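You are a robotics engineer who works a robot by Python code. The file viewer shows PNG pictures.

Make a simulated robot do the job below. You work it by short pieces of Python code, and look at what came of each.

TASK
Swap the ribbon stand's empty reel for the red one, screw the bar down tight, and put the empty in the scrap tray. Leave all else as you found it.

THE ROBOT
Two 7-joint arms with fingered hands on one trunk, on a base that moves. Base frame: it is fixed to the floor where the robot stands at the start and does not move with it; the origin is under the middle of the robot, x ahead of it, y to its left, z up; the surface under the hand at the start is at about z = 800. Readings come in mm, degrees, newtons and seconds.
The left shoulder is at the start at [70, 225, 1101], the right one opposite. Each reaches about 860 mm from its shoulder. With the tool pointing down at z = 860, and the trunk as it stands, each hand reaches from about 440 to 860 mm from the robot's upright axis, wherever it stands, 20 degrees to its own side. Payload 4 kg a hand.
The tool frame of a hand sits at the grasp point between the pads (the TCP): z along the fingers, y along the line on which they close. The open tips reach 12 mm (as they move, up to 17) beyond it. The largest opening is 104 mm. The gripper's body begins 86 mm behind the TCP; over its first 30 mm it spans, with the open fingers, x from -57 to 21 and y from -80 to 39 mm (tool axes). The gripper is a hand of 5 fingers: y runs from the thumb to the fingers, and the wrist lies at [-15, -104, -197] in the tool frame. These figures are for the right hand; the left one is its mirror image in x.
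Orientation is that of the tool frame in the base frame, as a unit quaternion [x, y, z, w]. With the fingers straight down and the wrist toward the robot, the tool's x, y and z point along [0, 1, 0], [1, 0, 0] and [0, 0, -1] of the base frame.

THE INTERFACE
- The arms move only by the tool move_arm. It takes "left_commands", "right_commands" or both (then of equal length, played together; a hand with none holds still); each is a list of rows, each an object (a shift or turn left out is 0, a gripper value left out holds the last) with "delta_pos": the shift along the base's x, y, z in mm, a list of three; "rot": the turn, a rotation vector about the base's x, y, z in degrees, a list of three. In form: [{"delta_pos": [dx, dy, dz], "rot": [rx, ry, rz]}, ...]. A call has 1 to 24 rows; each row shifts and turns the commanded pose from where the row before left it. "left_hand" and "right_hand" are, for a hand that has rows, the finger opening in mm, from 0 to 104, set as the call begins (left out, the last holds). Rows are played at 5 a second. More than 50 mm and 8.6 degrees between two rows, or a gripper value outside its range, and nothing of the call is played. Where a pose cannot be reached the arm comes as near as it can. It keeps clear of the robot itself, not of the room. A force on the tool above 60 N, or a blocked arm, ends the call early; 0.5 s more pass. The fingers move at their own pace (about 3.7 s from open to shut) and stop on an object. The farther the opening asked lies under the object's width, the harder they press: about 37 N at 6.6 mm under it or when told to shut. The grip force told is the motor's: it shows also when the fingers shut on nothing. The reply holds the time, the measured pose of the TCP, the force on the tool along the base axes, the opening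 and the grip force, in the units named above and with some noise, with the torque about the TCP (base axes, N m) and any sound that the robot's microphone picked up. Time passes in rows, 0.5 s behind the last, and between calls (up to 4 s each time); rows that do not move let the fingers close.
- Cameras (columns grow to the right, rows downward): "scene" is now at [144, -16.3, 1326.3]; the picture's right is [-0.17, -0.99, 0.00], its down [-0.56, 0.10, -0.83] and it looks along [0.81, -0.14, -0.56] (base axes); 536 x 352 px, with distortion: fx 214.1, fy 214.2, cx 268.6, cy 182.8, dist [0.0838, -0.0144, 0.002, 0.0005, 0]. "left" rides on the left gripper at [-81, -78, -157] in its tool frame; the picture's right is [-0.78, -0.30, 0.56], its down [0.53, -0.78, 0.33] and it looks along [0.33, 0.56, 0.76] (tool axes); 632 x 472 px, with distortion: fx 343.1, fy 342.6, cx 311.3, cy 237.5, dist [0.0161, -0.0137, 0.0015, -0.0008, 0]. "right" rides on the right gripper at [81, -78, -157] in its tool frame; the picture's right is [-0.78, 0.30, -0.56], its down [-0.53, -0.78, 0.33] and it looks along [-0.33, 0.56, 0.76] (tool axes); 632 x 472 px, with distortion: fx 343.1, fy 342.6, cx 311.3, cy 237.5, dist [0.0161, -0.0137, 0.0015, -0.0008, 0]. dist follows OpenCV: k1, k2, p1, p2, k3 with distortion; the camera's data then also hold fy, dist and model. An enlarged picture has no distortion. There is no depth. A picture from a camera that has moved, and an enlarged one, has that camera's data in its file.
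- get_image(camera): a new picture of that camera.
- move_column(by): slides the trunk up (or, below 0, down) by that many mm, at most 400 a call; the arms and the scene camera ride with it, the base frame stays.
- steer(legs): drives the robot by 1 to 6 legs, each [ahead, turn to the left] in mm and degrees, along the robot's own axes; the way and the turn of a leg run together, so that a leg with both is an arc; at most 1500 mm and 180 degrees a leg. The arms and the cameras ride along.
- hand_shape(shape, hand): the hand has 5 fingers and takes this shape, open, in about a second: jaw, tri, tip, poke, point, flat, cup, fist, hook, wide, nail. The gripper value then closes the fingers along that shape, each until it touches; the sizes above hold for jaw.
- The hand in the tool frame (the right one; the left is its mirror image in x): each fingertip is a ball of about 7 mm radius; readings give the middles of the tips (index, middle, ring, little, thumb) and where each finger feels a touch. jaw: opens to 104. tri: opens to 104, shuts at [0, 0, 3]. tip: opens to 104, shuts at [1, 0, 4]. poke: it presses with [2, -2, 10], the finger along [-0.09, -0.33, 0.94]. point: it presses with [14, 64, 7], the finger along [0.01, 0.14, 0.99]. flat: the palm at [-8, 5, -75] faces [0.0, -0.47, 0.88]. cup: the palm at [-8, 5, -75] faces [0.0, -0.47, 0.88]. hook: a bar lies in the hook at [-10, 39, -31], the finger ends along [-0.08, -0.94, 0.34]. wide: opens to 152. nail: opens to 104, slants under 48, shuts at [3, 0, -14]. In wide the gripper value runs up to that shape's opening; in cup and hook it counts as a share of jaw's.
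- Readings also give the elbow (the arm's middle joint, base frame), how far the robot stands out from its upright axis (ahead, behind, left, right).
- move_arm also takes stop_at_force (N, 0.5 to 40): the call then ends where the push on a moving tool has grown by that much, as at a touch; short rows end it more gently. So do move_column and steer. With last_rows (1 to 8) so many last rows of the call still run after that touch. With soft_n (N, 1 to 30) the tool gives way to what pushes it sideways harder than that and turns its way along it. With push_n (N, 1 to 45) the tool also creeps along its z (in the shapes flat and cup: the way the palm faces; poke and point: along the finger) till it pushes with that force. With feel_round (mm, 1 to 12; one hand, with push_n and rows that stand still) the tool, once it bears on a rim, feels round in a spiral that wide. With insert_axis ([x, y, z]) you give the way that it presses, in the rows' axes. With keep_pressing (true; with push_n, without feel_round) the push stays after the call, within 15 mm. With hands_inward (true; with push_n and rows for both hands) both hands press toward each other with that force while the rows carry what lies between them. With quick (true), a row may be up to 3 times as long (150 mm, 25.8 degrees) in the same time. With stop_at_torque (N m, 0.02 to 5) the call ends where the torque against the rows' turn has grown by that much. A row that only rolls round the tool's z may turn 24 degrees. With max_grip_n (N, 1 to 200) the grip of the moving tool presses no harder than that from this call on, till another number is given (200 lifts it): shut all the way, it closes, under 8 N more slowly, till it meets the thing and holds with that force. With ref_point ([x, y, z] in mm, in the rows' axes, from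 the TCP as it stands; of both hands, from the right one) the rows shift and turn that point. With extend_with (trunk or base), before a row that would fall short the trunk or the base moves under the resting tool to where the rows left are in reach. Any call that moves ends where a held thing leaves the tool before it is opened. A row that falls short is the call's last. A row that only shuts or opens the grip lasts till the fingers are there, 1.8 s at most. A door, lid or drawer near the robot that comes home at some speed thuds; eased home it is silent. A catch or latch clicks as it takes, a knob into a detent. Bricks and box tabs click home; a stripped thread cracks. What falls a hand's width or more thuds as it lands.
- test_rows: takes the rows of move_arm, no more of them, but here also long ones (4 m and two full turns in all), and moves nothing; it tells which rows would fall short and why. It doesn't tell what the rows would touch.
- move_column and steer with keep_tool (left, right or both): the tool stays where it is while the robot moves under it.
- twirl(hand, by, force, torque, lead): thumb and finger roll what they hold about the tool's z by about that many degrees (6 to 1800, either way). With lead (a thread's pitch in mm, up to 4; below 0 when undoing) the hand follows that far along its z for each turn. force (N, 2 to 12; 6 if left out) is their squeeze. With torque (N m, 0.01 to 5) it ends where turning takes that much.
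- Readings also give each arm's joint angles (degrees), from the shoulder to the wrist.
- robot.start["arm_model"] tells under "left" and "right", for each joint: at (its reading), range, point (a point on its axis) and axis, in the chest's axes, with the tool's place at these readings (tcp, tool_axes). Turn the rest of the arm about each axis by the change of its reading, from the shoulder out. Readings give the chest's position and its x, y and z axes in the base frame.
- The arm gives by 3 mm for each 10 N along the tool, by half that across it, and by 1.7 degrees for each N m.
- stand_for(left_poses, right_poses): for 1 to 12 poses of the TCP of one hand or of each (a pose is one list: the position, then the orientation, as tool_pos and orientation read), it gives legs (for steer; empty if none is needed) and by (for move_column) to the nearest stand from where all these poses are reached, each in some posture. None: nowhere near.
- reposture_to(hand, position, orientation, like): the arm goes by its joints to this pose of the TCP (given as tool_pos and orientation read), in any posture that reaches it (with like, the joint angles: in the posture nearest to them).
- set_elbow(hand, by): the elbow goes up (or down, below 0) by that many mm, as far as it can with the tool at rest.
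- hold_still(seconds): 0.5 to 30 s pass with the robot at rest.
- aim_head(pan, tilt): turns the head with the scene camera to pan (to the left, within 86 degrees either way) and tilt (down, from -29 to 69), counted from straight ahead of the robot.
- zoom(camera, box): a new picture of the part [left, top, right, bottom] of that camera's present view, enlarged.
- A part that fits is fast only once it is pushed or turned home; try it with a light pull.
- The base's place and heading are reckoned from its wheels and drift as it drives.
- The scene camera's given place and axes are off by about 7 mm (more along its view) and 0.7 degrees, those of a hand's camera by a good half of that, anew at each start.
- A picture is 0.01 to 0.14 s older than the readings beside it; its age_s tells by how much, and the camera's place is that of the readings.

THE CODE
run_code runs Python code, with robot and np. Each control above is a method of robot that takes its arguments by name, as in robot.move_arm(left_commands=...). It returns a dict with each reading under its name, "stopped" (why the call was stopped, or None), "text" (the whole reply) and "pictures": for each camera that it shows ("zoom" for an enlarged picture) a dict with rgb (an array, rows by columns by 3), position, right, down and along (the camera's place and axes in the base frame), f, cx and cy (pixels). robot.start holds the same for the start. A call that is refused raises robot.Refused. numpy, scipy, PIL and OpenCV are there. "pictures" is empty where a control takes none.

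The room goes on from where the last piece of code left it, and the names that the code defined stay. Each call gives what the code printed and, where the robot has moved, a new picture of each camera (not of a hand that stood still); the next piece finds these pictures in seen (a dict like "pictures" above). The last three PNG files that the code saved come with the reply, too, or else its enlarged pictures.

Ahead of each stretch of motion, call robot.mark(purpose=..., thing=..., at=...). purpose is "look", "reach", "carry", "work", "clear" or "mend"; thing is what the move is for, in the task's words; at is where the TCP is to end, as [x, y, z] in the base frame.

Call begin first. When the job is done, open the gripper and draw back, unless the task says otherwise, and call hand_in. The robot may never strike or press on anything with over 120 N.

Request:
begin()

```text
The code runs in /workdir/runs/start0.
clock: 0.0
left_tool_pos: [557.2, 279.9, 1059.2]
left_orientation: [0.707, 0.707, 0.0, 0.0]
left_ft_force: [0.0, 0.5, -0.4]
left_moment: [0.03, 0.0, -0.05]
left_gripper_width: 103.6
left_gripper_force: 0.1
left_shape: jaw
left_fingertips: [[-6.2, 57.7, 2.6], [11.3, 59.0, 4.7], [28.4, 59.8, 0.0], [43.1, 56.7, -19.3], [-0.7, -59.2, 2.3]]
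left_joint angles: [79.3, 52.6, -46.2, 105.5, 64.7, -99.3, 40.0]
left_elbow: [279.9, 479.2, 1074.1]
right_tool_pos: [604.3, -148.2, 989.6]
right_orientation: [0.707, 0.707, 0.0, -0.001]
right_ft_force: [-0.4, 0.1, 0.1]
right_moment: [0.02, 0.01, 0.03]
right_gripper_width: 103.7
right_gripper_force: 0.0
right_shape: jaw
right_fingertips: [[6.9, 57.6, 3.0], [-11.0, 58.7, 4.2], [-28.2, 59.1, 0.0], [-42.0, 56.9, -18.9], [-0.5, -59.1, 1.4]]
right_joint angles: [78.4, 35.0, -58.7, 99.9, -127.7, 94.7, -127.7]
right_elbow: [345.1, -400.1, 1056.2]
trunk travel left (down, up): [-596.0, 344.0]
robot x, y, heading: [0.1, 0.6, -0.1]
stands out: [681.0, 270.0, 559.0, 478.0]
chest position: [0.2, -0.7, 1101.4]
chest axes: [[1.0, 0.0, -0.0002], [0.0, 1.0, -0.0001], [0.0002, 0.0001, 1.0]]
head pan, tilt: [-9.9, 34.3]
at 0 s; pictures: scene, right, left
```

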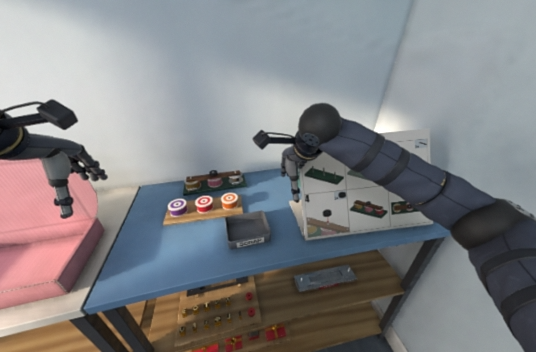

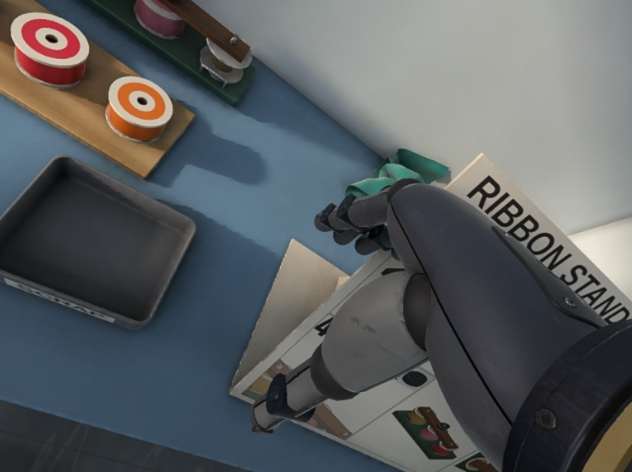

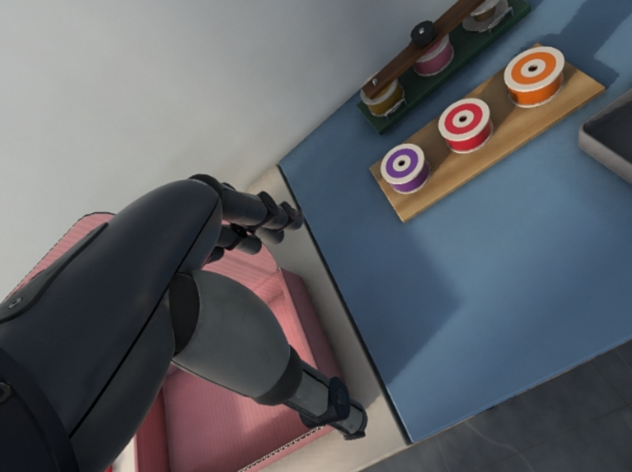

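```python
from PIL import Image
import json
def save(p,name):
    Image.fromarray(np.asarray(p['rgb']).astype('uint8')).save(name)
print(robot.start.keys())
for k,v in robot.start['pictures'].items():
    print(k,{a:b for a,b in v.items() if a!='rgb'})
z1=robot.zoom(camera='scene',box=[160,155,260,230])
z2=robot.zoom(camera='scene',box=[285,120,445,245])
z3=robot.zoom(camera='left',box=[340,0,560,160])
for i,z in enumerate([z1,z2,z3]):
    p=z['pictures']['zoom']; print(p['rgb'].shape,{a:b for a,b in p.items() if a!='rgb'})
    save(p,f'z{i}.png')
print(robot.start['arm_model'])
```

```text
dict_keys(['stopped', 'text', 'clock', 'left_tool_pos', 'left_orientation', 'left_ft_force', 'left_moment', 'left_gripper_width', 'left_gripper_force', 'left_shape', 'left_fingertips', 'left_joint angles', 'left_elbow', 'right_tool_pos', 'right_orientation', 'right_ft_force', 'right_moment', 'right_gripper_width', 'right_gripper_force', 'right_shape', 'right_fingertips', 'right_joint angles', 'right_elbow', 'trunk travel left (down, up)', 'robot x, y, heading', 'stands out', 'chest position', 'chest axes', 'head pan, tilt', 'pictures', 'arm_model'])
scene {'position': array([ 144. ,  -16.3, 1326.3]), 'right': array([-1.721e-01, -9.851e-01,  1.000e-04]), 'down': array([-0.5552,  0.0969, -0.826 ]), 'along': array([ 0.8137, -0.1422, -0.5636]), 'f': 214.1, 'cx': 268.6, 'cy': 182.8, 'fy': 214.2, 'dist': array([ 0.0838, -0.0144,  0.002 ,  0.0005,  0.    ]), 'model': 'radial', 'age_s': 0.034}
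right {'position': array([ 526.8,  -66.9, 1146.9]), 'right': array([ 0.2973, -0.7758,  0.5565]), 'down': array([-0.7768, -0.5355, -0.3315]), 'along': array([ 0.5552, -0.3338, -0.7619]), 'f': 343.1, 'cx': 311.3, 'cy': 237.5, 'fy': 342.6, 'dist': array([ 0.0161, -0.0137,  0.0015, -0.0008,  0.    ]), 'model': 'radial', 'age_s': 0.053}
left {'position': array([ 479.1,  197.8, 1217.2]), 'right': array([-0.2962, -0.7771, -0.5554]), 'down': array([-0.7763,  0.5346, -0.3341]), 'along': array([ 0.5565,  0.3322, -0.7615]), 'f': 343.1, 'cx': 311.3, 'cy': 237.5, 'fy': 342.6, 'dist': array([ 0.0161, -0.0137,  0.0015, -0.0008,  0.    ]), 'model': 'radial', 'age_s': 0.045}
(351, 536, 3) {'position': array([ 144. ,  -16.3, 1326.3]), 'right': array([-1.721e-01, -9.851e-01,  1.000e-04]), 'down': array([-0.5552,  0.0969, -0.826 ]), 'along': array([ 0.8137, -0.1422, -0.5636]), 'f': 1006.0, 'cx': 538.1, 'cy': 130.5, 'age_s': 0.034}
(351, 536, 3) {'position': array([ 144. ,  -16.3, 1326.3]), 'right': array([-1.721e-01, -9.851e-01,  1.000e-04]), 'down': array([-0.5552,  0.0969, -0.826 ]), 'along': array([ 0.8137, -0.1422, -0.5636]), 'f': 606.1, 'cx': 6.6, 'cy': 176.5, 'age_s': 0.034}
(472, 632, 3) {'position': array([ 479.1,  197.8, 1217.2]), 'right': array([-0.2962, -0.7771, -0.5554]), 'down': array([-0.7763,  0.5346, -0.3341]), 'along': array([ 0.5565,  0.3322, -0.7615]), 'f': 983.4, 'cx': -82.5, 'cy': 689.4, 'age_s': 0.045}
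{'left': {'at': [79.32, 52.57, -46.18, 105.46, 64.73, -99.25, 40.02], 'range': [[-66.0, 170.0], [-23.0, 147.0], [-147.0, 147.0], [2.0, 144.0], [-164.0, 164.0], [-115.0, 115.0], [-172.0, 172.0]], 'point': [[69.8, 154.9, 0.1], [69.8, 224.9, 0.1], [128.9, 303.6, -11.0], [280.7, 478.2, -25.5], [346.2, 428.3, 33.2], [453.1, 294.5, 156.2], [486.2, 294.5, 112.3]], 'axis': [[0.0, -1.0, -0.0001], [0.1852, -0.0001, 0.9827], [-0.5972, -0.7941, 0.1125], [0.4067, -0.4208, -0.8109], [-0.507, 0.6344, -0.5835], [-0.5136, -0.766, -0.3866], [-0.6017, 0.0003, 0.7987]], 'slides': [False, False, False, False, False, False, False], 'tcp': [557.5, 279.5, -41.0], 'tool_axes': [[-0.0001, 1.0, -0.0004], [1.0, 0.0001, -0.0001], [-0.0001, -0.0004, -1.0]]}, 'right': {'at': [78.43, 34.99, -58.74, 99.87, -127.68, 94.68, -127.74], 'range': [[-66.0, 170.0], [-23.0, 147.0], [-147.0, 147.0], [2.0, 144.0], [-164.0, 164.0], [-115.0, 115.0], [-172.0, 172.0]], 'point': [[69.8, -155.1, 0.1], [69.8, -225.1, 0.1], [149.2, -281.8, -16.2], [346.3, -400.3, -45.9], [407.6, -331.0, -4.8], [499.9, -164.9, 86.3], [533.0, -164.9, 42.4]], 'axis': [[0.0, -1.0, -0.0001], [-0.2004, 0.0001, -0.9797], [0.8026, -0.5735, -0.1642], [-0.1203, -0.4252, 0.8971], [0.438, 0.7882, 0.4324], [-0.6316, 0.612, -0.476], [0.6019, 0.0001, -0.7986]], 'slides': [False, False, False, False, False, False, False], 'tcp': [604.4, -149.8, -110.9], 'tool_axes': [[-0.0001, 1.0, 0.0001], [1.0, 0.0001, 0.0001], [0.0001, 0.0001, -1.0]]}}
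at 0 s; pictures: z0.png, z1.png, z2.png
```

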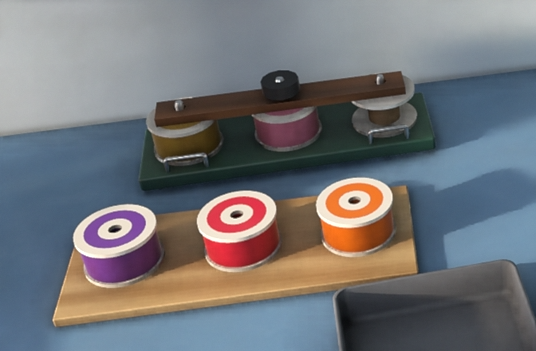

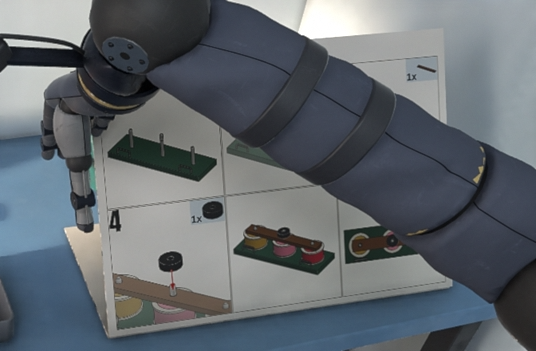

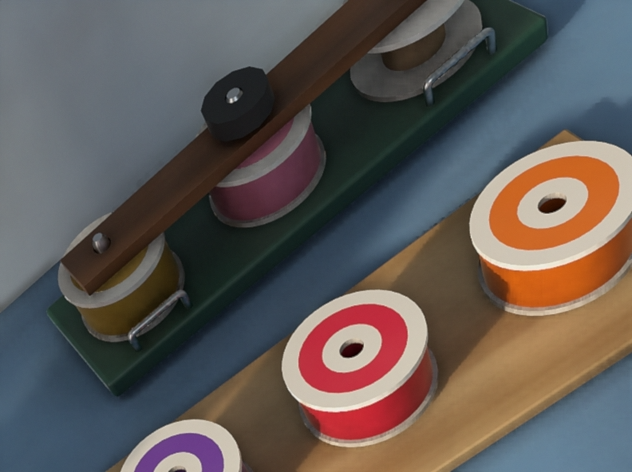

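```python
Z={}
def zoom(cam,box,name):
    p=robot.zoom(camera=cam,box=box)['pictures']['zoom']; Z[name]=p; save(p,name+'.png'); return p
zoom('scene',[178,160,252,208],'s1')
zoom('right',[130,0,270,110],'r1')
zoom('left',[350,10,460,140],'l1')
for n in ['s1','r1','l1']: print({a:b for a,b in Z[n].items() if a!='rgb'})
```

```text
{'position': array([ 144. ,  -16.3, 1326.3]), 'right': array([-1.721e-01, -9.851e-01,  1.000e-04]), 'down': array([-0.5552,  0.0969, -0.826 ]), 'along': array([ 0.8137, -0.1422, -0.5636]), 'f': 1567.8, 'cx': 655.7, 'cy': 166.6, 'age_s': 0.034}
{'position': array([ 526.8,  -66.9, 1146.9]), 'right': array([ 0.2973, -0.7758,  0.5565]), 'down': array([-0.7768, -0.5355, -0.3315]), 'along': array([ 0.5552, -0.3338, -0.7619]), 'f': 1472.3, 'cx': 791.5, 'cy': 1018.9, 'age_s': 0.053}
{'position': array([ 479.1,  197.8, 1217.2]), 'right': array([-0.2962, -0.7771, -0.5554]), 'down': array([-0.7763,  0.5346, -0.3341]), 'along': array([ 0.5565,  0.3322, -0.7615]), 'f': 1245.8, 'cx': -24.0, 'cy': 826.6, 'age_s': 0.045}
at 0 s; pictures: s1.png, r1.png, l1.png
```

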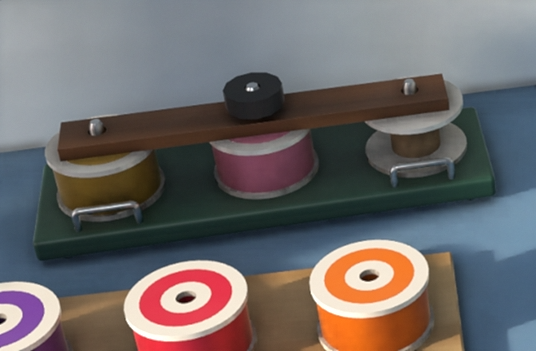

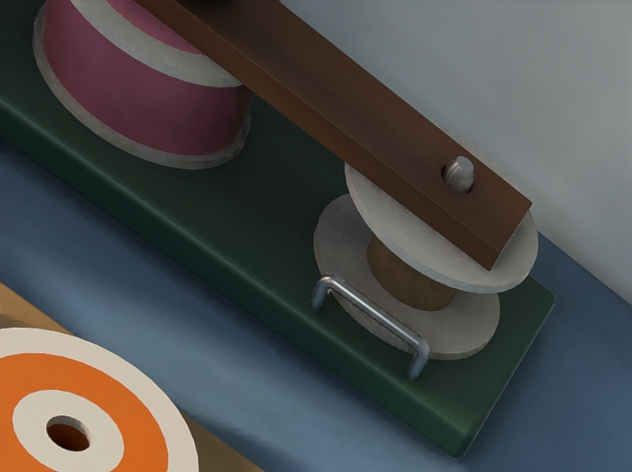

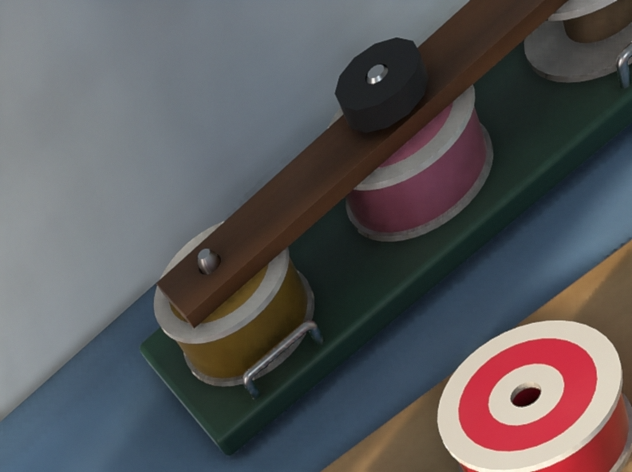

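```python
zoom('scene',[298,175,388,240],'s2')
zoom('right',[220,280,520,472],'r2')
zoom('scene',[120,150,330,290],'s3')
```

```text
at 0 s; pictures: s2.png, r2.png, s3.png
```

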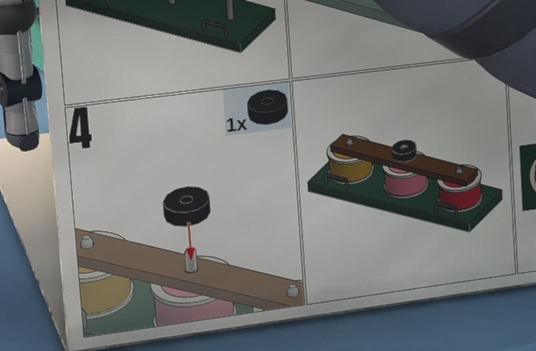

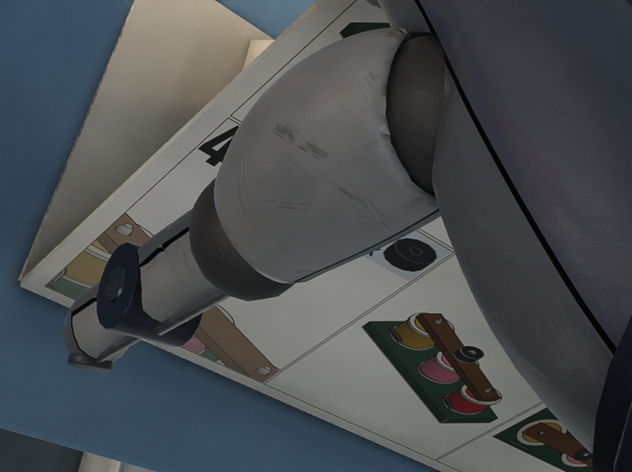

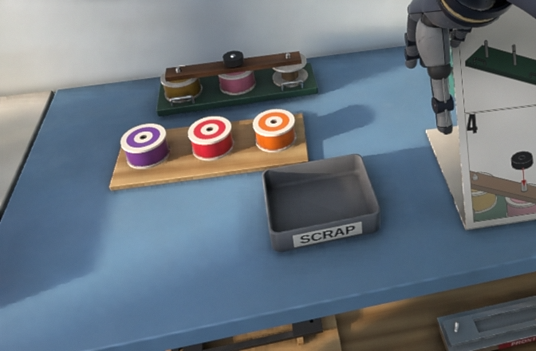

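```python
import cv2
from scipy.spatial.transform import Rotation as Rot
np.set_printoptions(precision=1,suppress=True)
Z['s0']=z1['pictures']['zoom']; Z['l0']=z3['pictures']['zoom']
for k,v in robot.start['pictures'].items(): Z[k+'0']=v
def ray(p,u,v):
    if 'dist' in p:
        K=np.array([[p['f'],0,p['cx']],[0,p.get('fy',p['f']),p['cy']],[0,0,1]])
        x,y=cv2.undistortPoints(np.array([[[u,v]]],float),K,np.array(p['dist']))[0,0]
    else:
        x=(u-p['cx'])/p['f']; y=(v-p['cy'])/p['f']
    d=x*np.array(p['right'])+y*np.array(p['down'])+np.array(p['along'])
    return np.array(p['position'],float), d/np.linalg.norm(d)
def proj(p,X):
    d=np.array(X,float)-p['position']
    c=np.array([d@p['right'],d@p['down'],d@p['along']])
    if 'dist' in p:
        K=np.array([[p['f'],0,p['cx']],[0,p.get('fy',p['f']),p['cy']],[0,0,1]])
        return cv2.projectPoints(c.reshape(1,3),np.zeros(3),np.zeros(3),K,np.array(p['dist']))[0][0,0]
    return np.array([p['cx']+p['f']*c[0]/c[2],p['cy']+p['f']*c[1]/c[2]])
def tri(*obs):
    A=np.zeros((3,3));b=np.zeros(3);rs=[]
    for n,u,v in obs:
        o,d=ray(Z[n],u,v);M=np.eye(3)-np.outer(d,d);A+=M;b+=M@o;rs.append((o,M))
    X=np.linalg.solve(A,b)
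    return X,[round(float(np.linalg.norm(M@(X-o))),1) for o,M in rs]
def onz(n,u,v,z):
    o,d=ray(Z[n],u,v); return o+d*(z-o[2])/d[2]
print('centre post top',tri(('s1',252,86),('l1',378,72)))
print('left post top',tri(('s1',96,122),('l1',206,254)))
print('right post top',tri(('s1',409,82),('r1',462,162)))
print('orange hole',tri(('s1',369,275),('r1',68,433),('l0',552,204)))
print('orange hole',tri(('r1',68,433),('l0',552,204)))
print('red hole',tri(('s1',185,297),('l1',526,395)))
print('guide R left foot',tri(('s1',394,186),('r1',317,308),('l0',430,102)))
print('guide R right foot',tri(('s1',451,178),('r1',415,376),('l0',493,52)))
print('guide R right foot',tri(('r1',415,376),('l0',493,52)))
print('base FR top corner',tri(('s1',493,180),('r1',466,432),('l0',546,19)))
print('base FL top corner',tri(('s1',35,245),('l1',224,442)))
print('bar FL top',tri(('s1',58,150),('l1',187,312)))
print('bar BL top',tri(('s1',61,122),('l1',158,284)))
print('bar FR top',tri(('s1',449,99),('r1',497,255)))
print('bar BR top',tri(('s1',442,73),('r1',532,204)))
```

```text
centre post top (array([931.7,  79.4, 860.9]), [2.2, 2.2])
left post top (array([927.2, 166.9, 849.1]), [2.4, 2.4])
right post top (array([877.8, -10.2, 888.5]), [0.4, 0.4])
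orange hole (array([778.3,  22.2, 835.1]), [4.2, 3.1, 2.2])
orange hole (array([778.5,  23.9, 832.8]), [1.5, 1.5])
red hole (array([782.2, 111.2, 831.4]), [2.3, 2.3])
guide R left foot (array([893.7,   7.9, 808.2]), [4.1, 3.8, 2.0])
guide R right foot (array([895.7, -24.5, 808.3]), [4.4, 3.3, 1.7])
guide R right foot (array([895.1, -22.8, 806.9]), [1.4, 1.4])
base FR top corner (array([890.3, -46.9, 808.5]), [5.2, 4.3, 1.8])
base FL top corner (array([878. , 202.9, 804. ]), [2.6, 2.6])
bar FL top (array([912.1, 186.4, 843.3]), [1.6, 1.6])
bar BL top (array([938.9, 188.7, 843.7]), [2.8, 2.8])
bar FR top (array([860.5, -30.1, 886.6]), [0.0, 0.0])
bar BR top (array([884. , -28.4, 888.4]), [0.7, 0.7])
at 0 s; pictures: none, as the robot has not moved
```

```python
zoom('right',[0,0,280,210],'r3')
zoom('left',[420,0,632,200],'l3')
zoom('right',[0,130,280,340],'r4')
for zt in (790,800):
  print(zt)
  print('table FL',onz('scene0',84,309,zt),onz('left0',412,443,zt))
  print('table FR',onz('scene0',448,232,zt))
  print('table front mid',onz('scene0',260,268,zt),onz('left0',632,338,zt),onz('right0',0,398,zt),onz('right0',260,472,zt))
  print('table BL',onz('scene0',140,186,zt),onz('left0',279,165,zt))
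  print('table back',onz('scene0',280,168,zt),onz('right0',380,158,zt),onz('right0',260,60,zt))
  print('card',onz('scene0',305,240,zt),onz('right0',229,393,zt),onz('scene0',290,201,zt),onz('right0',292,238,zt))
```

```text
790
table FL [485.2 356.  790. ] [481.9 359.  790. ]
table FR [ 545.6 -670.   790. ]
table front mid [508.4 -55.7 790. ] [495.8 124.2 790. ] [508.2 -37.4 790. ] [ 521.3 -261.3  790. ]
table BL [989.5 390.  790. ] [980.  393.3 790. ]
table back [1036.4 -229.5  790. ] [1021.5 -293.9  790. ] [1010.7  -35.7  790. ]
card [ 581.5 -210.   790. ] [ 572.5 -200.3  790. ] [ 778.4 -212.9  790. ] [ 768.4 -197.7  790. ]
800
table FL [478.8 349.1 800. ] [481.9 355.2 800. ]
table FR [ 538.1 -657.9  800. ]
table front mid [501.6 -54.9 800. ] [495.4 125.9 800. ] [508.7 -38.2 800. ] [ 521.5 -255.9  800. ]
table BL [973.7 382.4 800. ] [968.2 388.7 800. ]
table back [1019.8 -225.5  800. ] [1007.7 -287.6  800. ] [997.1 -36.6 800. ]
card [ 573.4 -206.4  800. ] [ 571.2 -196.6  800. ] [ 766.5 -209.2  800. ] [ 761.7 -194.1  800. ]
at 0 s; pictures: r3.png, l3.png, r4.png
```

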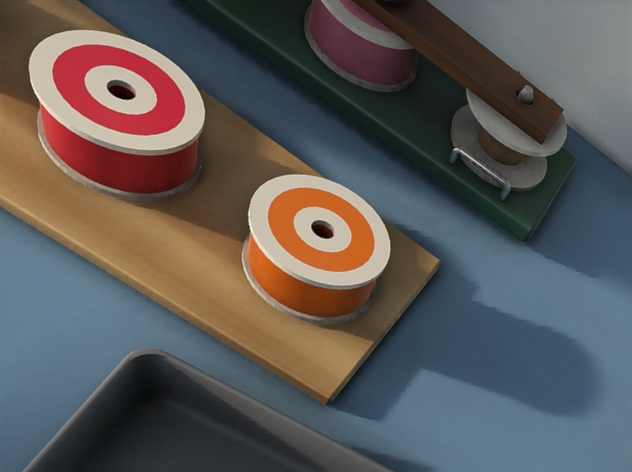

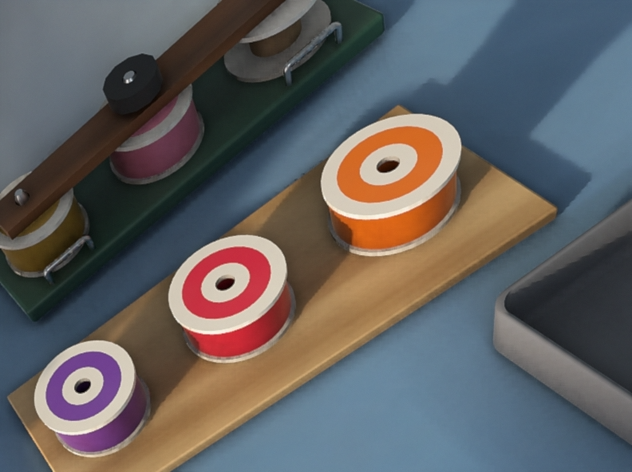

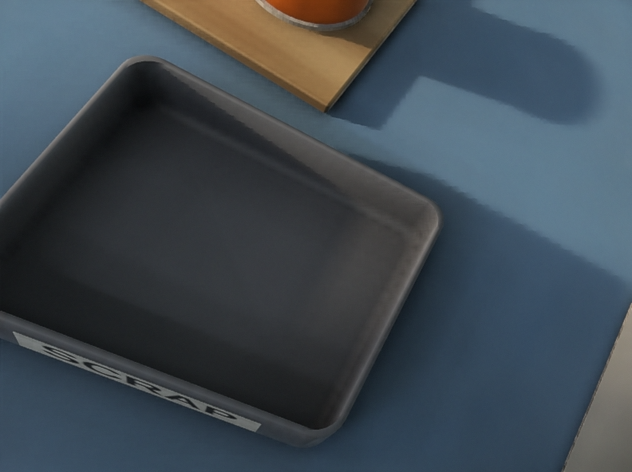

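```python
print('red hole',tri(('r3',121,90),('l3',226,283)))
print('orange hole',tri(('r3',322,229),('l3',388,165)))
print('board FR top',tri(('r3',331,397),('l3',556,209)))
print('board FR bot',tri(('r3',328,405),('l3',553,219)))
print('board BR top',tri(('r3',439,262),('l3',399,105)))
print('base FR top',tri(('r3',533,231),('l3',383,14)))
print('base FR bot',tri(('r3',526,241),('l3',383,29)))
print('tray BL rim',tri(('r3',141,352),('l3',499,299)))
for uv in [(140,58),(440,212),(322,440)]: print('tray',onz('r4',*uv,830))
for uv in [(263,172),(358,156),(379,211),(273,234)]: print('tray',onz('s3',*uv,830))
# reel diameters
for uv in [(29,75),(205,115),(75,30),(160,150)]: print('red',onz('r3',*uv,833))
for uv in [(169,293),(287,270),(245,236),(215,332)]: print('red',onz('l3',*uv,833))
for z in (845,850,855):
  print(z,'bar',onz('l1',187,312,z),onz('l1',158,284,z),onz('r1',497,255,z),onz('r1',532,204,z))
  print('holes',onz('l1',208,265,z),onz('r1',458,180,z))
q=[0.707,0.707,0,0]
print(robot.stand_for(right_poses=[[925,80,855]+q,[925,80,950]+q,[930,-10,830]+q,[630,-30,830]+q],left_poses=[[925,120,850]+q,[925,120,950]+q,[780,110,820]+q]))
```

```text
red hole (array([777.9, 112.8, 831.2]), [1.5, 1.5])
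orange hole (array([778.3,  24. , 833.1]), [1.6, 1.6])
board FR top (array([724.5, -18.9, 800.5]), [0.7, 0.7])
board FR bot (array([725. , -18.9, 792.3]), [1.1, 1.1])
board BR top (array([834. , -17. , 799.7]), [2.1, 2.1])
base FR top (array([891.5, -46.2, 806.3]), [1.9, 1.9])
base FR bot (array([891.9, -45.8, 796.1]), [2.0, 2.0])
tray BL rim (array([681.5,  37.7, 830.7]), [2.5, 2.5])
tray [679.9  37.1 830. ]
tray [691.2 -84.5 830. ]
tray [586.4 -92.8 830. ]
tray [684.3  35.3 830. ]
tray [693.6 -90.9 830. ]
tray [ 592.4 -101.1  830. ]
tray [579.   24.8 830. ]
red [754.2 132.1 833. ]
red [790.3  86.6 833. ]
red [786.3 137.9 833. ]
red [760.7  85.8 833. ]
red [795.8 137.4 833. ]
red [762.3  88.2 833. ]
red [797.3  90.7 833. ]
red [755.6 132.7 833. ]
845 bar [908.1 187.3 845. ] [933.6 190.2 845. ] [913.8 -24.2 845. ] [943.1 -22.6 845. ]
holes [922.7 169.9 845. ] [928.6  -3.4 845. ]
850 bar [902.3 187.4 850. ] [927.5 190.3 850. ] [907.3 -24.9 850. ] [936.2 -23.3 850. ]
holes [916.7 170.3 850. ] [922.   -4.4 850. ]
855 bar [896.5 187.6 855. ] [921.4 190.4 855. ] [900.9 -25.6 855. ] [929.3 -24.  855. ]
holes [910.8 170.7 855. ] [915.3  -5.5 855. ]
{'stopped': None, 'text': 'legs: [[0.0, 18.4], [237.2, 0.0], [0.0, -18.4]]\nby: 0.0', 'legs': [[0.0, 18.4], [237.2, 0.0], [0.0, -18.4]], 'by': 0.0, 'pictures': {}}
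at 0 s; pictures: scene
```

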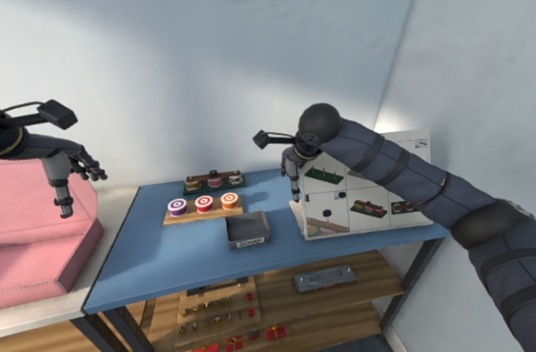

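```python
Z['s00']=z2['pictures']['zoom']
BL=onz('right0',229,393,794); BLs=onz('s00',109,337,794); BR=onz('s00',452,286,794)
print(BL,BLs,BR)
e=(BR-BLs)/np.linalg.norm(BR-BLs); print(e*100)
def onplane(n,u,v,P,N):
    o,d=ray(Z[n],u,v); return o+d*((P-o)@N)/(d@N)
print('TL',onplane('right0',483,153,BL,e))
print('TR',onplane('s00',444,28,BR,e))
zoom('scene',[0,90,180,330],'s4')
zoom('scene',[60,240,440,352],'s5')
zoom('left',[0,150,420,472],'l4')
```

```text
[ 572.  -198.9  794. ] [ 577.8 -208.8  794. ] [ 582.3 -650.1  794. ]
[   1. -100.    0.]
TL [ 724.9 -197.3 1057.9]
TR [ 739.2 -648.5 1065.9]
at 0 s; pictures: s4.png, s5.png, l4.png
```

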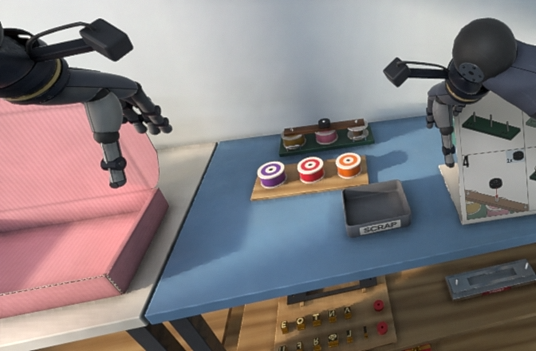

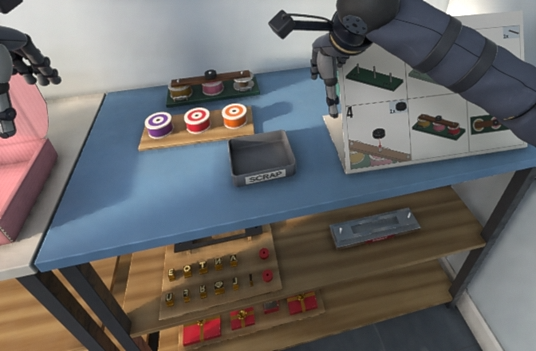

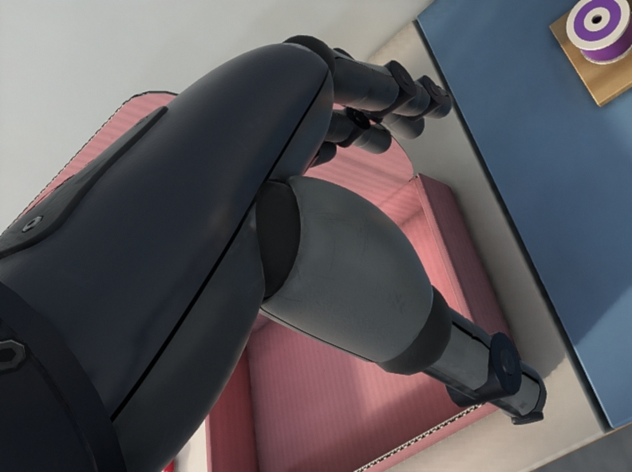

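```python
AM=robot.start['arm_model']
def fk(hand,ang,chest=np.array([0,0,1101.4]),axes=np.eye(3)):
    m=AM[hand]; pts=[np.array(p,float) for p in m['point']]+[np.array(m['tcp'],float)]
    ax=[np.array(a,float) for a in m['axis']]; T=np.array(m['tool_axes'],float).T
    for i in range(7):
        R=Rot.from_rotvec(np.radians(ang[i]-m['at'][i])*ax[i]/np.linalg.norm(ax[i])).as_matrix()
        for j in range(i+1,8): pts[j]=pts[i]+R@(pts[j]-pts[i])
        for j in range(i+1,7): ax[j]=R@ax[j]
        T=R@T
    A=np.array(axes).T
    return [chest+A@p for p in pts],A@T
P,T=fk('right',robot.start['right_joint angles']); print(np.array(P)); print(np.linalg.norm(P[3]-P[1]),np.linalg.norm(P[5]-P[3]))
R0=Rot.from_quat([0.70711,0.70711,0,0])
def Q(yaw=0): return list((Rot.from_euler('z',yaw,degrees=True)*R0).as_quat())
for bx,by in [(170,0),(190,0),(210,0),(170,50),(190,50),(210,50),(170,80),(190,80)]:
  for yaw in (0,15):
    s=np.array([bx,by,0])
    rp=[[924,83,855],[924,83,920],[927,-4,825],[927,-4,900],[779,112,818],[635,-30,815],[635,-30,900],[860,-90,800]]
    lp=[[922,126,843],[924,83,843],[922,126,920]]
    out=[]
    for p in rp:
        r=robot.stand_for(right_poses=[list(np.array(p)-s+0.0)+Q(yaw)]); out.append('ok' if r['legs']==[] and r['by']==0 else ('z%d'%r['by'] if r['legs']==[] else 'X'))
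    for p in lp:
        r=robot.stand_for(left_poses=[list(np.array(p)-s+0.0)+Q(2)]); out.append('ok' if r['legs']==[] and r['by']==0 else ('z%d'%r['by'] if r['legs']==[] else 'X'))
    print(bx,by,yaw,out)
```

```text
[[  69.8 -155.1 1101.5]
 [  69.8 -225.1 1101.5]
 [ 149.2 -281.8 1085.2]
 [ 346.2 -400.4 1055.4]
 [ 407.5 -331.1 1096.5]
 [ 499.8 -165.  1187.7]
 [ 532.9 -165.  1143.8]
 [ 604.3 -149.9  990.5]]
330.5499783347625 310.6170637012708
170 0 0 ['X', 'X', 'X', 'X', 'X', 'ok', 'ok', 'X', 'X', 'X', 'X']
170 0 15 ['X', 'X', 'X', 'X', 'X', 'ok', 'ok', 'X', 'X', 'X', 'X']
190 0 0 ['X', 'X', 'X', 'X', 'X', 'ok', 'ok', 'z-100', 'X', 'X', 'X']
190 0 15 ['X', 'X', 'X', 'X', 'z-100', 'ok', 'ok', 'z-100', 'X', 'X', 'X']
210 0 0 ['X', 'X', 'X', 'X', 'ok', 'ok', 'ok', 'ok', 'X', 'X', 'X']
210 0 15 ['X', 'X', 'X', 'X', 'ok', 'ok', 'ok', 'ok', 'X', 'X', 'X']
170 50 0 ['X', 'X', 'X', 'X', 'z-100', 'ok', 'ok', 'X', 'X', 'X', 'X']
170 50 15 ['X', 'X', 'X', 'X', 'ok', 'ok', 'ok', 'X', 'X', 'X', 'X']
190 50 0 ['X', 'X', 'X', 'X', 'ok', 'ok', 'ok', 'ok', 'X', 'X', 'X']
190 50 15 ['X', 'X', 'X', 'X', 'ok', 'ok', 'ok', 'ok', 'X', 'X', 'X']
210 50 0 ['X', 'X', 'X', 'X', 'ok', 'ok', 'ok', 'ok', 'X', 'X', 'X']
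210 50 15 ['X', 'X', 'X', 'X', 'ok', 'ok', 'ok', 'ok', 'X', 'X', 'X']
170 80 0 ['X', 'X', 'X', 'X', 'ok', 'ok', 'ok', 'X', 'X', 'X', 'X']
170 80 15 ['X', 'X', 'X', 'X', 'ok', 'ok', 'ok', 'X', 'X', 'X', 'X']
190 80 0 ['X', 'X', 'X', 'X', 'ok', 'ok', 'ok', 'ok', 'X', 'X', 'X']
190 80 15 ['X', 'X', 'X', 'X', 'ok', 'ok', 'ok', 'ok', 'X', 'X', 'X']
at 0 s; pictures: scene
```

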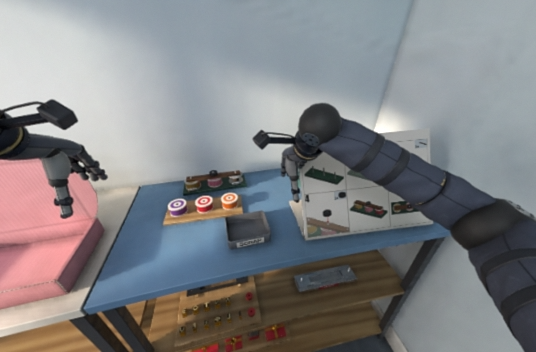

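```python
cur={h:np.array(robot.start[h+'_tool_pos']) for h in ('left','right')}
for bx,by in [(190,0),(210,0),(190,50),(210,50),(190,80)]:
    s=np.array([bx,by,0])
    rp=np.array([[780,40,960],[924,83,920],[924,83,855],[924,83,920],[860,-90,900],[860,-90,800],[927,-4,900],[927,-4,825],[927,-4,900],[635,-30,900],[635,-30,815],[635,-30,900],[779,112,900],[779,112,818]])-s
    d=np.diff(np.vstack([cur['right'],rp]),axis=0)
    r=robot.test_rows(right_commands=[{'delta_pos':list(map(float,x))} for x in d]); print(bx,by,'R',r['text'])
    lp=np.array([[922,126,920],[922,126,843],[924,83,843]])-s
    d=np.diff(np.vstack([cur['left'],lp]),axis=0)
    r=robot.test_rows(left_commands=[{'delta_pos':list(map(float,x))} for x in d]); print(bx,by,'L',r['text'])
```

```text
190 0 R every row is in reach
right fingertips at the last pose, as now bent (base frame): [[647.0, 116.0, 815.0], [648.0, 99.0, 814.0], [648.0, 82.0, 818.0], [646.0, 67.0, 837.0], [530.0, 110.0, 816.0]]
190 0 L every row is in reach
left fingertips at the last pose, as now bent (base frame): [[792.0, 77.0, 841.0], [793.0, 94.0, 840.0], [794.0, 111.0, 844.0], [791.0, 126.0, 863.0], [675.0, 83.0, 842.0]]
210 0 R every row is in reach
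right fingertips at the last pose, as now bent (base frame): [[627.0, 116.0, 815.0], [628.0, 99.0, 814.0], [628.0, 82.0, 818.0], [626.0, 67.0, 837.0], [510.0, 110.0, 816.0]]
210 0 L every row is in reach
left fingertips at the last pose, as now bent (base frame): [[772.0, 77.0, 841.0], [773.0, 94.0, 840.0], [774.0, 111.0, 844.0], [771.0, 126.0, 863.0], [655.0, 83.0, 842.0]]
190 50 R every row is in reach
right fingertips at the last pose, as now bent (base frame): [[647.0, 66.0, 815.0], [648.0, 49.0, 814.0], [648.0, 32.0, 818.0], [646.0, 17.0, 837.0], [530.0, 60.0, 816.0]]
190 50 L every row is in reach
left fingertips at the last pose, as now bent (base frame): [[792.0, 27.0, 841.0], [793.0, 44.0, 840.0], [794.0, 61.0, 844.0], [791.0, 76.0, 863.0], [675.0, 33.0, 842.0]]
210 50 R every row is in reach
right fingertips at the last pose, as now bent (base frame): [[627.0, 66.0, 815.0], [628.0, 49.0, 814.0], [628.0, 32.0, 818.0], [626.0, 17.0, 837.0], [510.0, 60.0, 816.0]]
210 50 L every row is in reach
left fingertips at the last pose, as now bent (base frame): [[772.0, 27.0, 841.0], [773.0, 44.0, 840.0], [774.0, 61.0, 844.0], [771.0, 76.0, 863.0], [655.0, 33.0, 842.0]]
190 80 R every row is in reach
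right fingertips at the last pose, as now bent (base frame): [[647.0, 36.0, 815.0], [648.0, 19.0, 814.0], [648.0, 2.0, 818.0], [646.0, -13.0, 837.0], [530.0, 30.0, 816.0]]
190 80 L every row is in reach
left fingertips at the last pose, as now bent (base frame): [[792.0, -3.0, 841.0], [793.0, 14.0, 840.0], [794.0, 31.0, 844.0], [791.0, 46.0, 863.0], [675.0, 3.0, 842.0]]
at 0 s; pictures: scene
```

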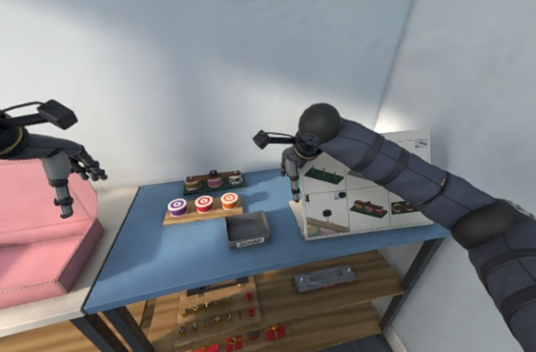

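```python
robot.mark(purpose='look',thing='ribbon stand',at=[604,-148,990])
r=robot.aim_head(pan=0,tilt=53); print(r['text'])
```

```text
clock: 1.2
left_tool_pos: [557.2, 279.9, 1059.2]
left_orientation: [0.707, 0.707, 0.0, 0.0]
left_ft_force: [0.2, 0.5, -0.3]
left_moment: [-0.02, -0.03, -0.03]
left_gripper_width: 103.6
left_gripper_force: 0.1
left_shape: jaw
left_fingertips: [[-6.2, 57.7, 2.6], [11.3, 59.0, 4.7], [28.4, 59.8, 0.0], [43.1, 56.7, -19.3], [-0.7, -59.2, 2.3]]
left_joint angles: [79.3, 52.6, -46.2, 105.5, 64.7, -99.3, 40.0]
left_elbow: [279.9, 479.2, 1074.1]
right_tool_pos: [604.3, -148.2, 989.6]
right_orientation: [0.707, 0.707, 0.0, -0.001]
right_ft_force: [0.3, 0.4, 0.7]
right_moment: [0.01, -0.02, 0.0]
right_gripper_width: 103.7
right_gripper_force: 0.1
right_shape: jaw
right_fingertips: [[6.9, 57.6, 3.0], [-11.0, 58.7, 4.2], [-28.2, 59.1, 0.0], [-42.0, 56.9, -18.9], [-0.5, -59.1, 1.4]]
right_joint angles: [78.4, 35.0, -58.7, 99.9, -127.7, 94.7, -127.7]
right_elbow: [345.1, -400.1, 1056.2]
trunk travel left (down, up): [-596.0, 344.0]
robot x, y, heading: [0.1, 0.6, -0.1]
stands out: [681.0, 270.0, 559.0, 478.0]
chest position: [0.2, -0.7, 1101.4]
chest axes: [[1.0, 0.0, -0.0002], [0.0, 1.0, -0.0001], [0.0002, 0.0001, 1.0]]
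head pan, tilt: [0.1, 52.9]
at 1 s; pictures: scene
```

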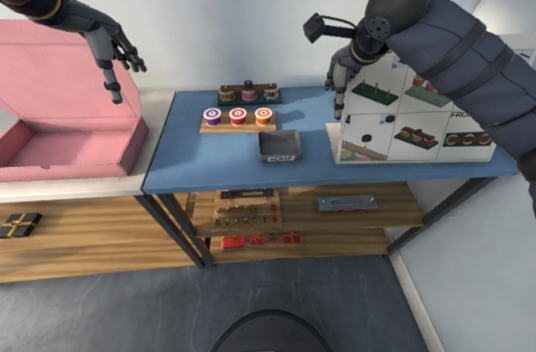

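```python
Z['sA']=seen['scene']; print({a:b for a,b in Z['sA'].items() if a!='rgb'})
for z in (150,250,350): print('base front',onz('sA',272,309,z))
print('legs',onz('sA',203,267,0),onz('sA',388,256,0))
print('edge',onz('sA',143,190,793),onz('sA',268,184,793),onz('sA',400,177,793))
print('wall right',onz('sA',392,262,0),onz('sA',430,350,0))
print('box',onz('sA',128,176,793),onz('sA',149,130,793))
for uv in [(70,22),(0,22),(110,55),(137,90)]:
    print([onplane('sA',*uv,np.array([x,0,0]),np.array([1,0,0])) for x in (760,820)])
zoom('scene',[330,50,510,170],'s6')
zoom('scene',[190,70,300,140],'s7')
```

```text
{'position': array([ 129.3,    0.1, 1297.7]), 'right': array([ 0., -1.,  0.]), 'down': array([-0.8, -0. , -0.6]), 'along': array([ 0.6,  0. , -0.8]), 'f': 214.1, 'cx': 268.6, 'cy': 182.8, 'fy': 214.2, 'dist': array([ 0.1, -0. ,  0. ,  0. ,  0. ]), 'model': 'radial', 'age_s': 0.025}
base front [275.6 -15.2 150. ]
base front [262.9 -13.9 250. ]
base front [250.1 -12.5 350. ]
legs [501.2 378.8   0. ] [ 571.4 -702.1    0. ]
edge [485.1 353.6 793. ] [505.9   2.2 793. ] [ 532.5 -384.7  793. ]
wall right [ 537.8 -712.5    0. ] [ 155.1 -737.2    0. ]
box [535.5 413.2 793. ] [743.1 421.4 793. ]
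[array([ 760. ,  469.2, 1092.6]), array([ 820. ,  513.8, 1073.1])]
[array([ 760. ,  627.5, 1086.4]), array([ 820. ,  687.2, 1066.3])]
[array([ 760. ,  420.7, 1024.4]), array([820. , 460.7, 998.4])]
[array([760. , 399.9, 929.7]), array([820. , 438. , 894.7])]
at 1 s; pictures: s6.png, s7.png
```

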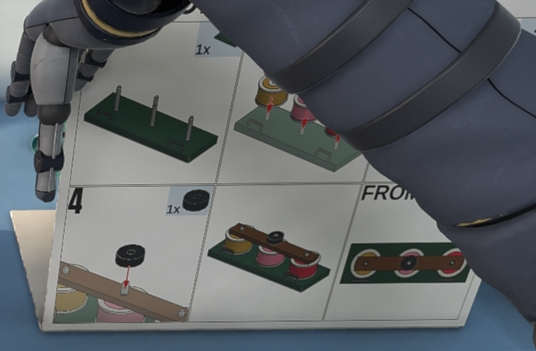

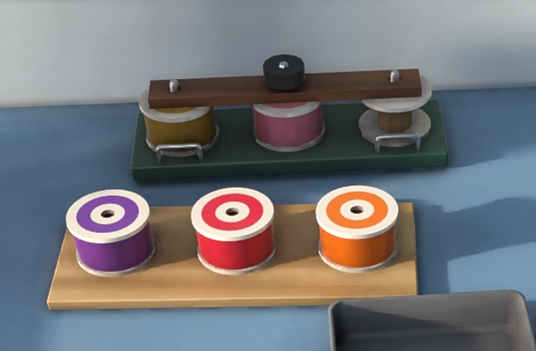

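```python
last=r
def upd(r,show=True,h=None):
    global last
    last=r
    if show:
        for hh in ([h] if h else ['left','right']):
            R=Rot.from_quat(r[hh+'_orientation'])*R0.inv()
            print(hh,'pos',np.array(r[hh+'_tool_pos']),'rot',R.as_rotvec(degrees=True),'F',np.array(r[hh+'_ft_force']),'M',list(r[hh+'_moment']),'w',r[hh+'_gripper_width'],'g',r[hh+'_gripper_force'],'elbow',np.array(r[hh+'_elbow']))
        std=('clock','left_tool','left_ori','left_ft','left_mom','left_grip','left_shape','left_fingertips','left_joint','left_elbow','right_tool','right_ori','right_ft','right_mom','right_grip','right_shape','right_fingertips','right_joint','right_elbow','trunk','robot x','stands','chest','head')
        print('  t',r['clock'],'stopped:',r['stopped'],[l for l in r['text'].split('\n') if not l.startswith(std)])
    return r
def pos(h): return np.array(last[h+'_tool_pos'],float)
def ori(h): return Rot.from_quat(last[h+'_orientation'])
def RY(yaw): return Rot.from_euler('z',yaw,degrees=True)*R0
def path_rows(h,wps,R=None,step=35,rnd=25,n=None):
    P=[pos(h)]+[np.array(w,float) for w in wps]
    pts=[P[0]]
    for i in range(1,len(P)-1):
        a,b,c=P[i-1],P[i],P[i+1]; la,lc=np.linalg.norm(a-b),np.linalg.norm(c-b)
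        k=min(rnd,la*0.5,lc*0.5); s=b+(a-b)/la*k; e=b+(c-b)/lc*k
        for t in np.linspace(0,1,9): pts.append((1-t)**2*s+2*t*(1-t)*b+t*t*e)
    pts.append(P[-1]); pts=np.array(pts)
    L=np.r_[0,np.cumsum(np.linalg.norm(np.diff(pts,axis=0),axis=1))]
    rv=(R*ori(h).inv()).as_rotvec(degrees=True) if R is not None else np.zeros(3)
    if n is None:
        m=max(L[-1]/step,np.linalg.norm(rv)/7.0)
        n=int(np.ceil(m+(1 if m>1 else 0)))
    n=max(n,1); w=np.ones(n)
    if n>2: w[0]=w[-1]=0.5
    s=np.r_[0,np.cumsum(w)]/w.sum()
    X=np.array([np.interp(s*L[-1],L,pts[:,k]) for k in range(3)]).T
    return [{'delta_pos':[float(v) for v in X[i+1]-X[i]],'rot':[float(v) for v in rv*(s[i+1]-s[i])]} for i in range(n)]
STILL={'delta_pos':[0,0,0]}
def go(h,wps,R=None,w=None,step=35,rnd=25,still=0,**kw):
    rows=path_rows(h,wps,R,step,rnd)+[STILL]*still
    a={h+'_commands':rows}
    if w is not None: a[h+'_hand']=w
    return upd(robot.move_arm(**a,**kw),h=h)
robot.mark(purpose='reach',thing='ribbon stand',at=[750,-80,990])
go('right',[[545,-80,990]])
r=upd(robot.steer(legs=[[205,0]])); print(r['text'])
```

```text
right pos [541.7 -81.5 989.1] rot [-0.1  0.1  0. ] F [ 0.2 -0.1  0.1] M [0.03, 0.03, -0.04] w 103.7 g 0.0 elbow [ 365.  -373.5 1066.3]
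  t 2.5 stopped: None ["right joints allow a turn about the tool's z of: [310.0, -50.0]"]
left pos [ 764.9  281.3 1060.9] rot [0. 0. 0.] F [-0.8 -0.2  0.5] M [-0.01, 0.01, 0.0] w 103.6 g 0.0 elbow [ 487.6  480.  1077. ]
right pos [750.1 -79.5 990.5] rot [0.1 0.1 0.1] F [-0.4  0.1 -0.5] M [0.0, 0.0, 0.01] w 103.7 g 0.0 elbow [ 571.9 -371.2 1066.7]
  t 4.2 stopped: None []
clock: 4.2
left_tool_pos: [764.9, 281.3, 1060.9]
left_orientation: [0.707, 0.707, 0.0, 0.0]
left_ft_force: [-0.8, -0.2, 0.5]
left_moment: [-0.01, 0.01, 0.0]
left_gripper_width: 103.6
left_gripper_force: 0.0
left_shape: jaw
left_fingertips: [[-6.2, 57.7, 2.6], [11.3, 59.0, 4.7], [28.4, 59.8, 0.0], [43.1, 56.7, -19.3], [-0.7, -59.2, 2.3]]
left_joint angles: [79.3, 52.6, -46.2, 105.4, 64.7, -99.2, 40.0]
left_elbow: [487.6, 480.0, 1077.0]
right_tool_pos: [750.1, -79.5, 990.5]
right_orientation: [0.707, 0.708, 0.0, -0.001]
right_ft_force: [-0.4, 0.1, -0.5]
right_moment: [0.0, 0.0, 0.01]
right_gripper_width: 103.7
right_gripper_force: 0.0
right_shape: jaw
right_fingertips: [[6.9, 57.6, 3.0], [-11.0, 58.7, 4.2], [-28.2, 59.1, 0.0], [-42.0, 56.9, -18.9], [-0.5, -59.1, 1.4]]
right_joint angles: [81.6, 29.6, -64.0, 110.2, -126.6, 101.8, -112.6]
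right_elbow: [571.9, -371.2, 1066.7]
trunk travel left (down, up): [-596.0, 344.0]
robot x, y, heading: [208.6, 1.8, 0.1]
stands out: [633.0, 270.0, 559.0, 446.0]
chest position: [207.9, 1.6, 1101.8]
chest axes: [[1.0, 0.0004, 0.0012], [-0.0004, 1.0, -0.0001], [-0.0012, 0.0001, 1.0]]
head pan, tilt: [0.1, 52.9]
at 4 s; pictures: scene, right, left
```

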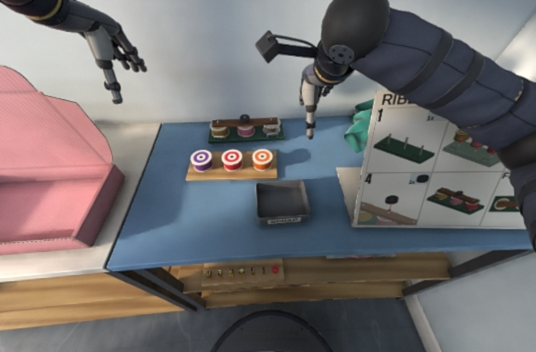

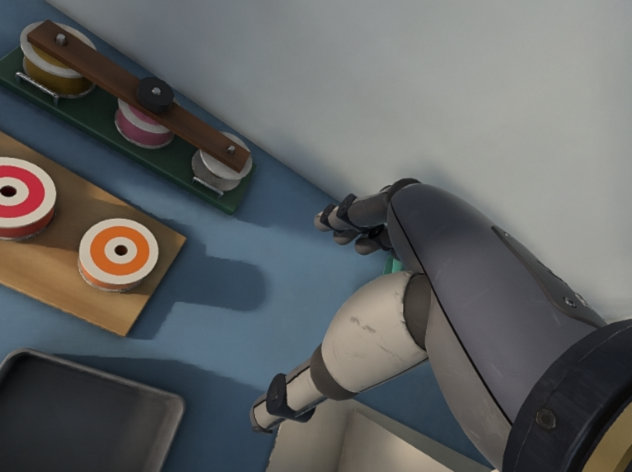

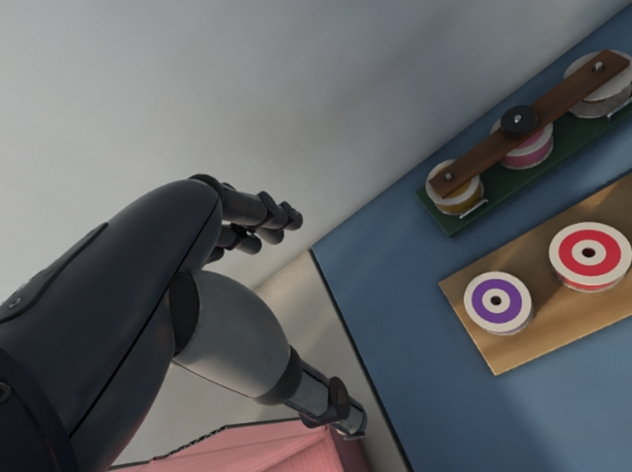

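```python
for k in ('scene','left','right'): Z[k+'B']=seen[k]
zoom('right',[10,5,270,220],'rB')
zoom('left',[405,35,632,245],'lB')
zoom('scene',[200,105,292,150],'sB')
```

```text
at 4 s; pictures: rB.png, lB.png, sB.png
```

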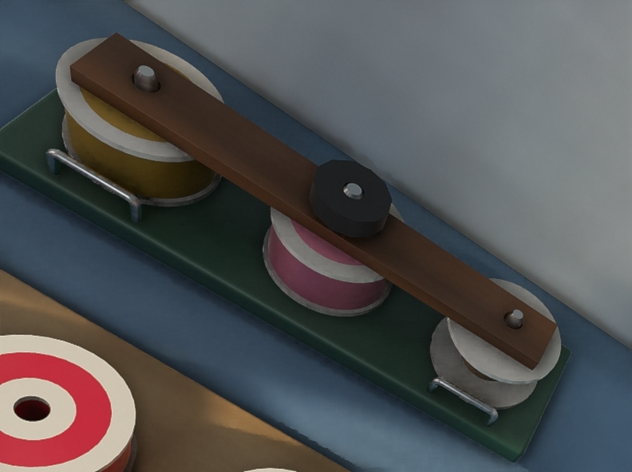

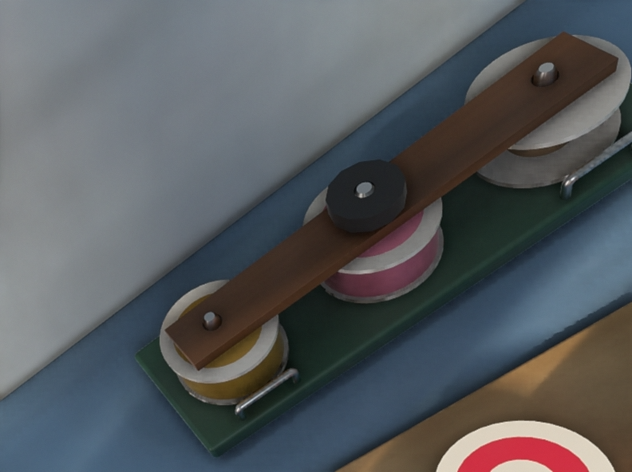

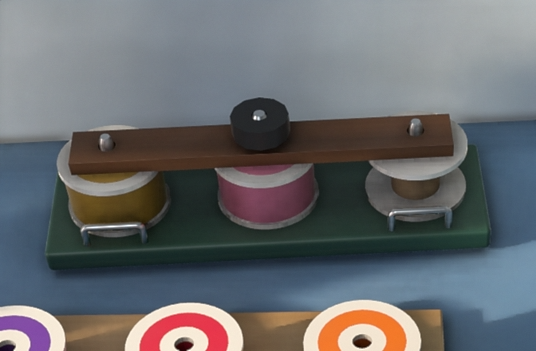

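```python
zoom('right',[100,65,205,150],'rBn')
zoom('left',[470,92,575,175],'lBn')
zoom('scene',[180,105,320,230],'sB2')
```

```text
at 4 s; pictures: rBn.png, lBn.png, sB2.png
```

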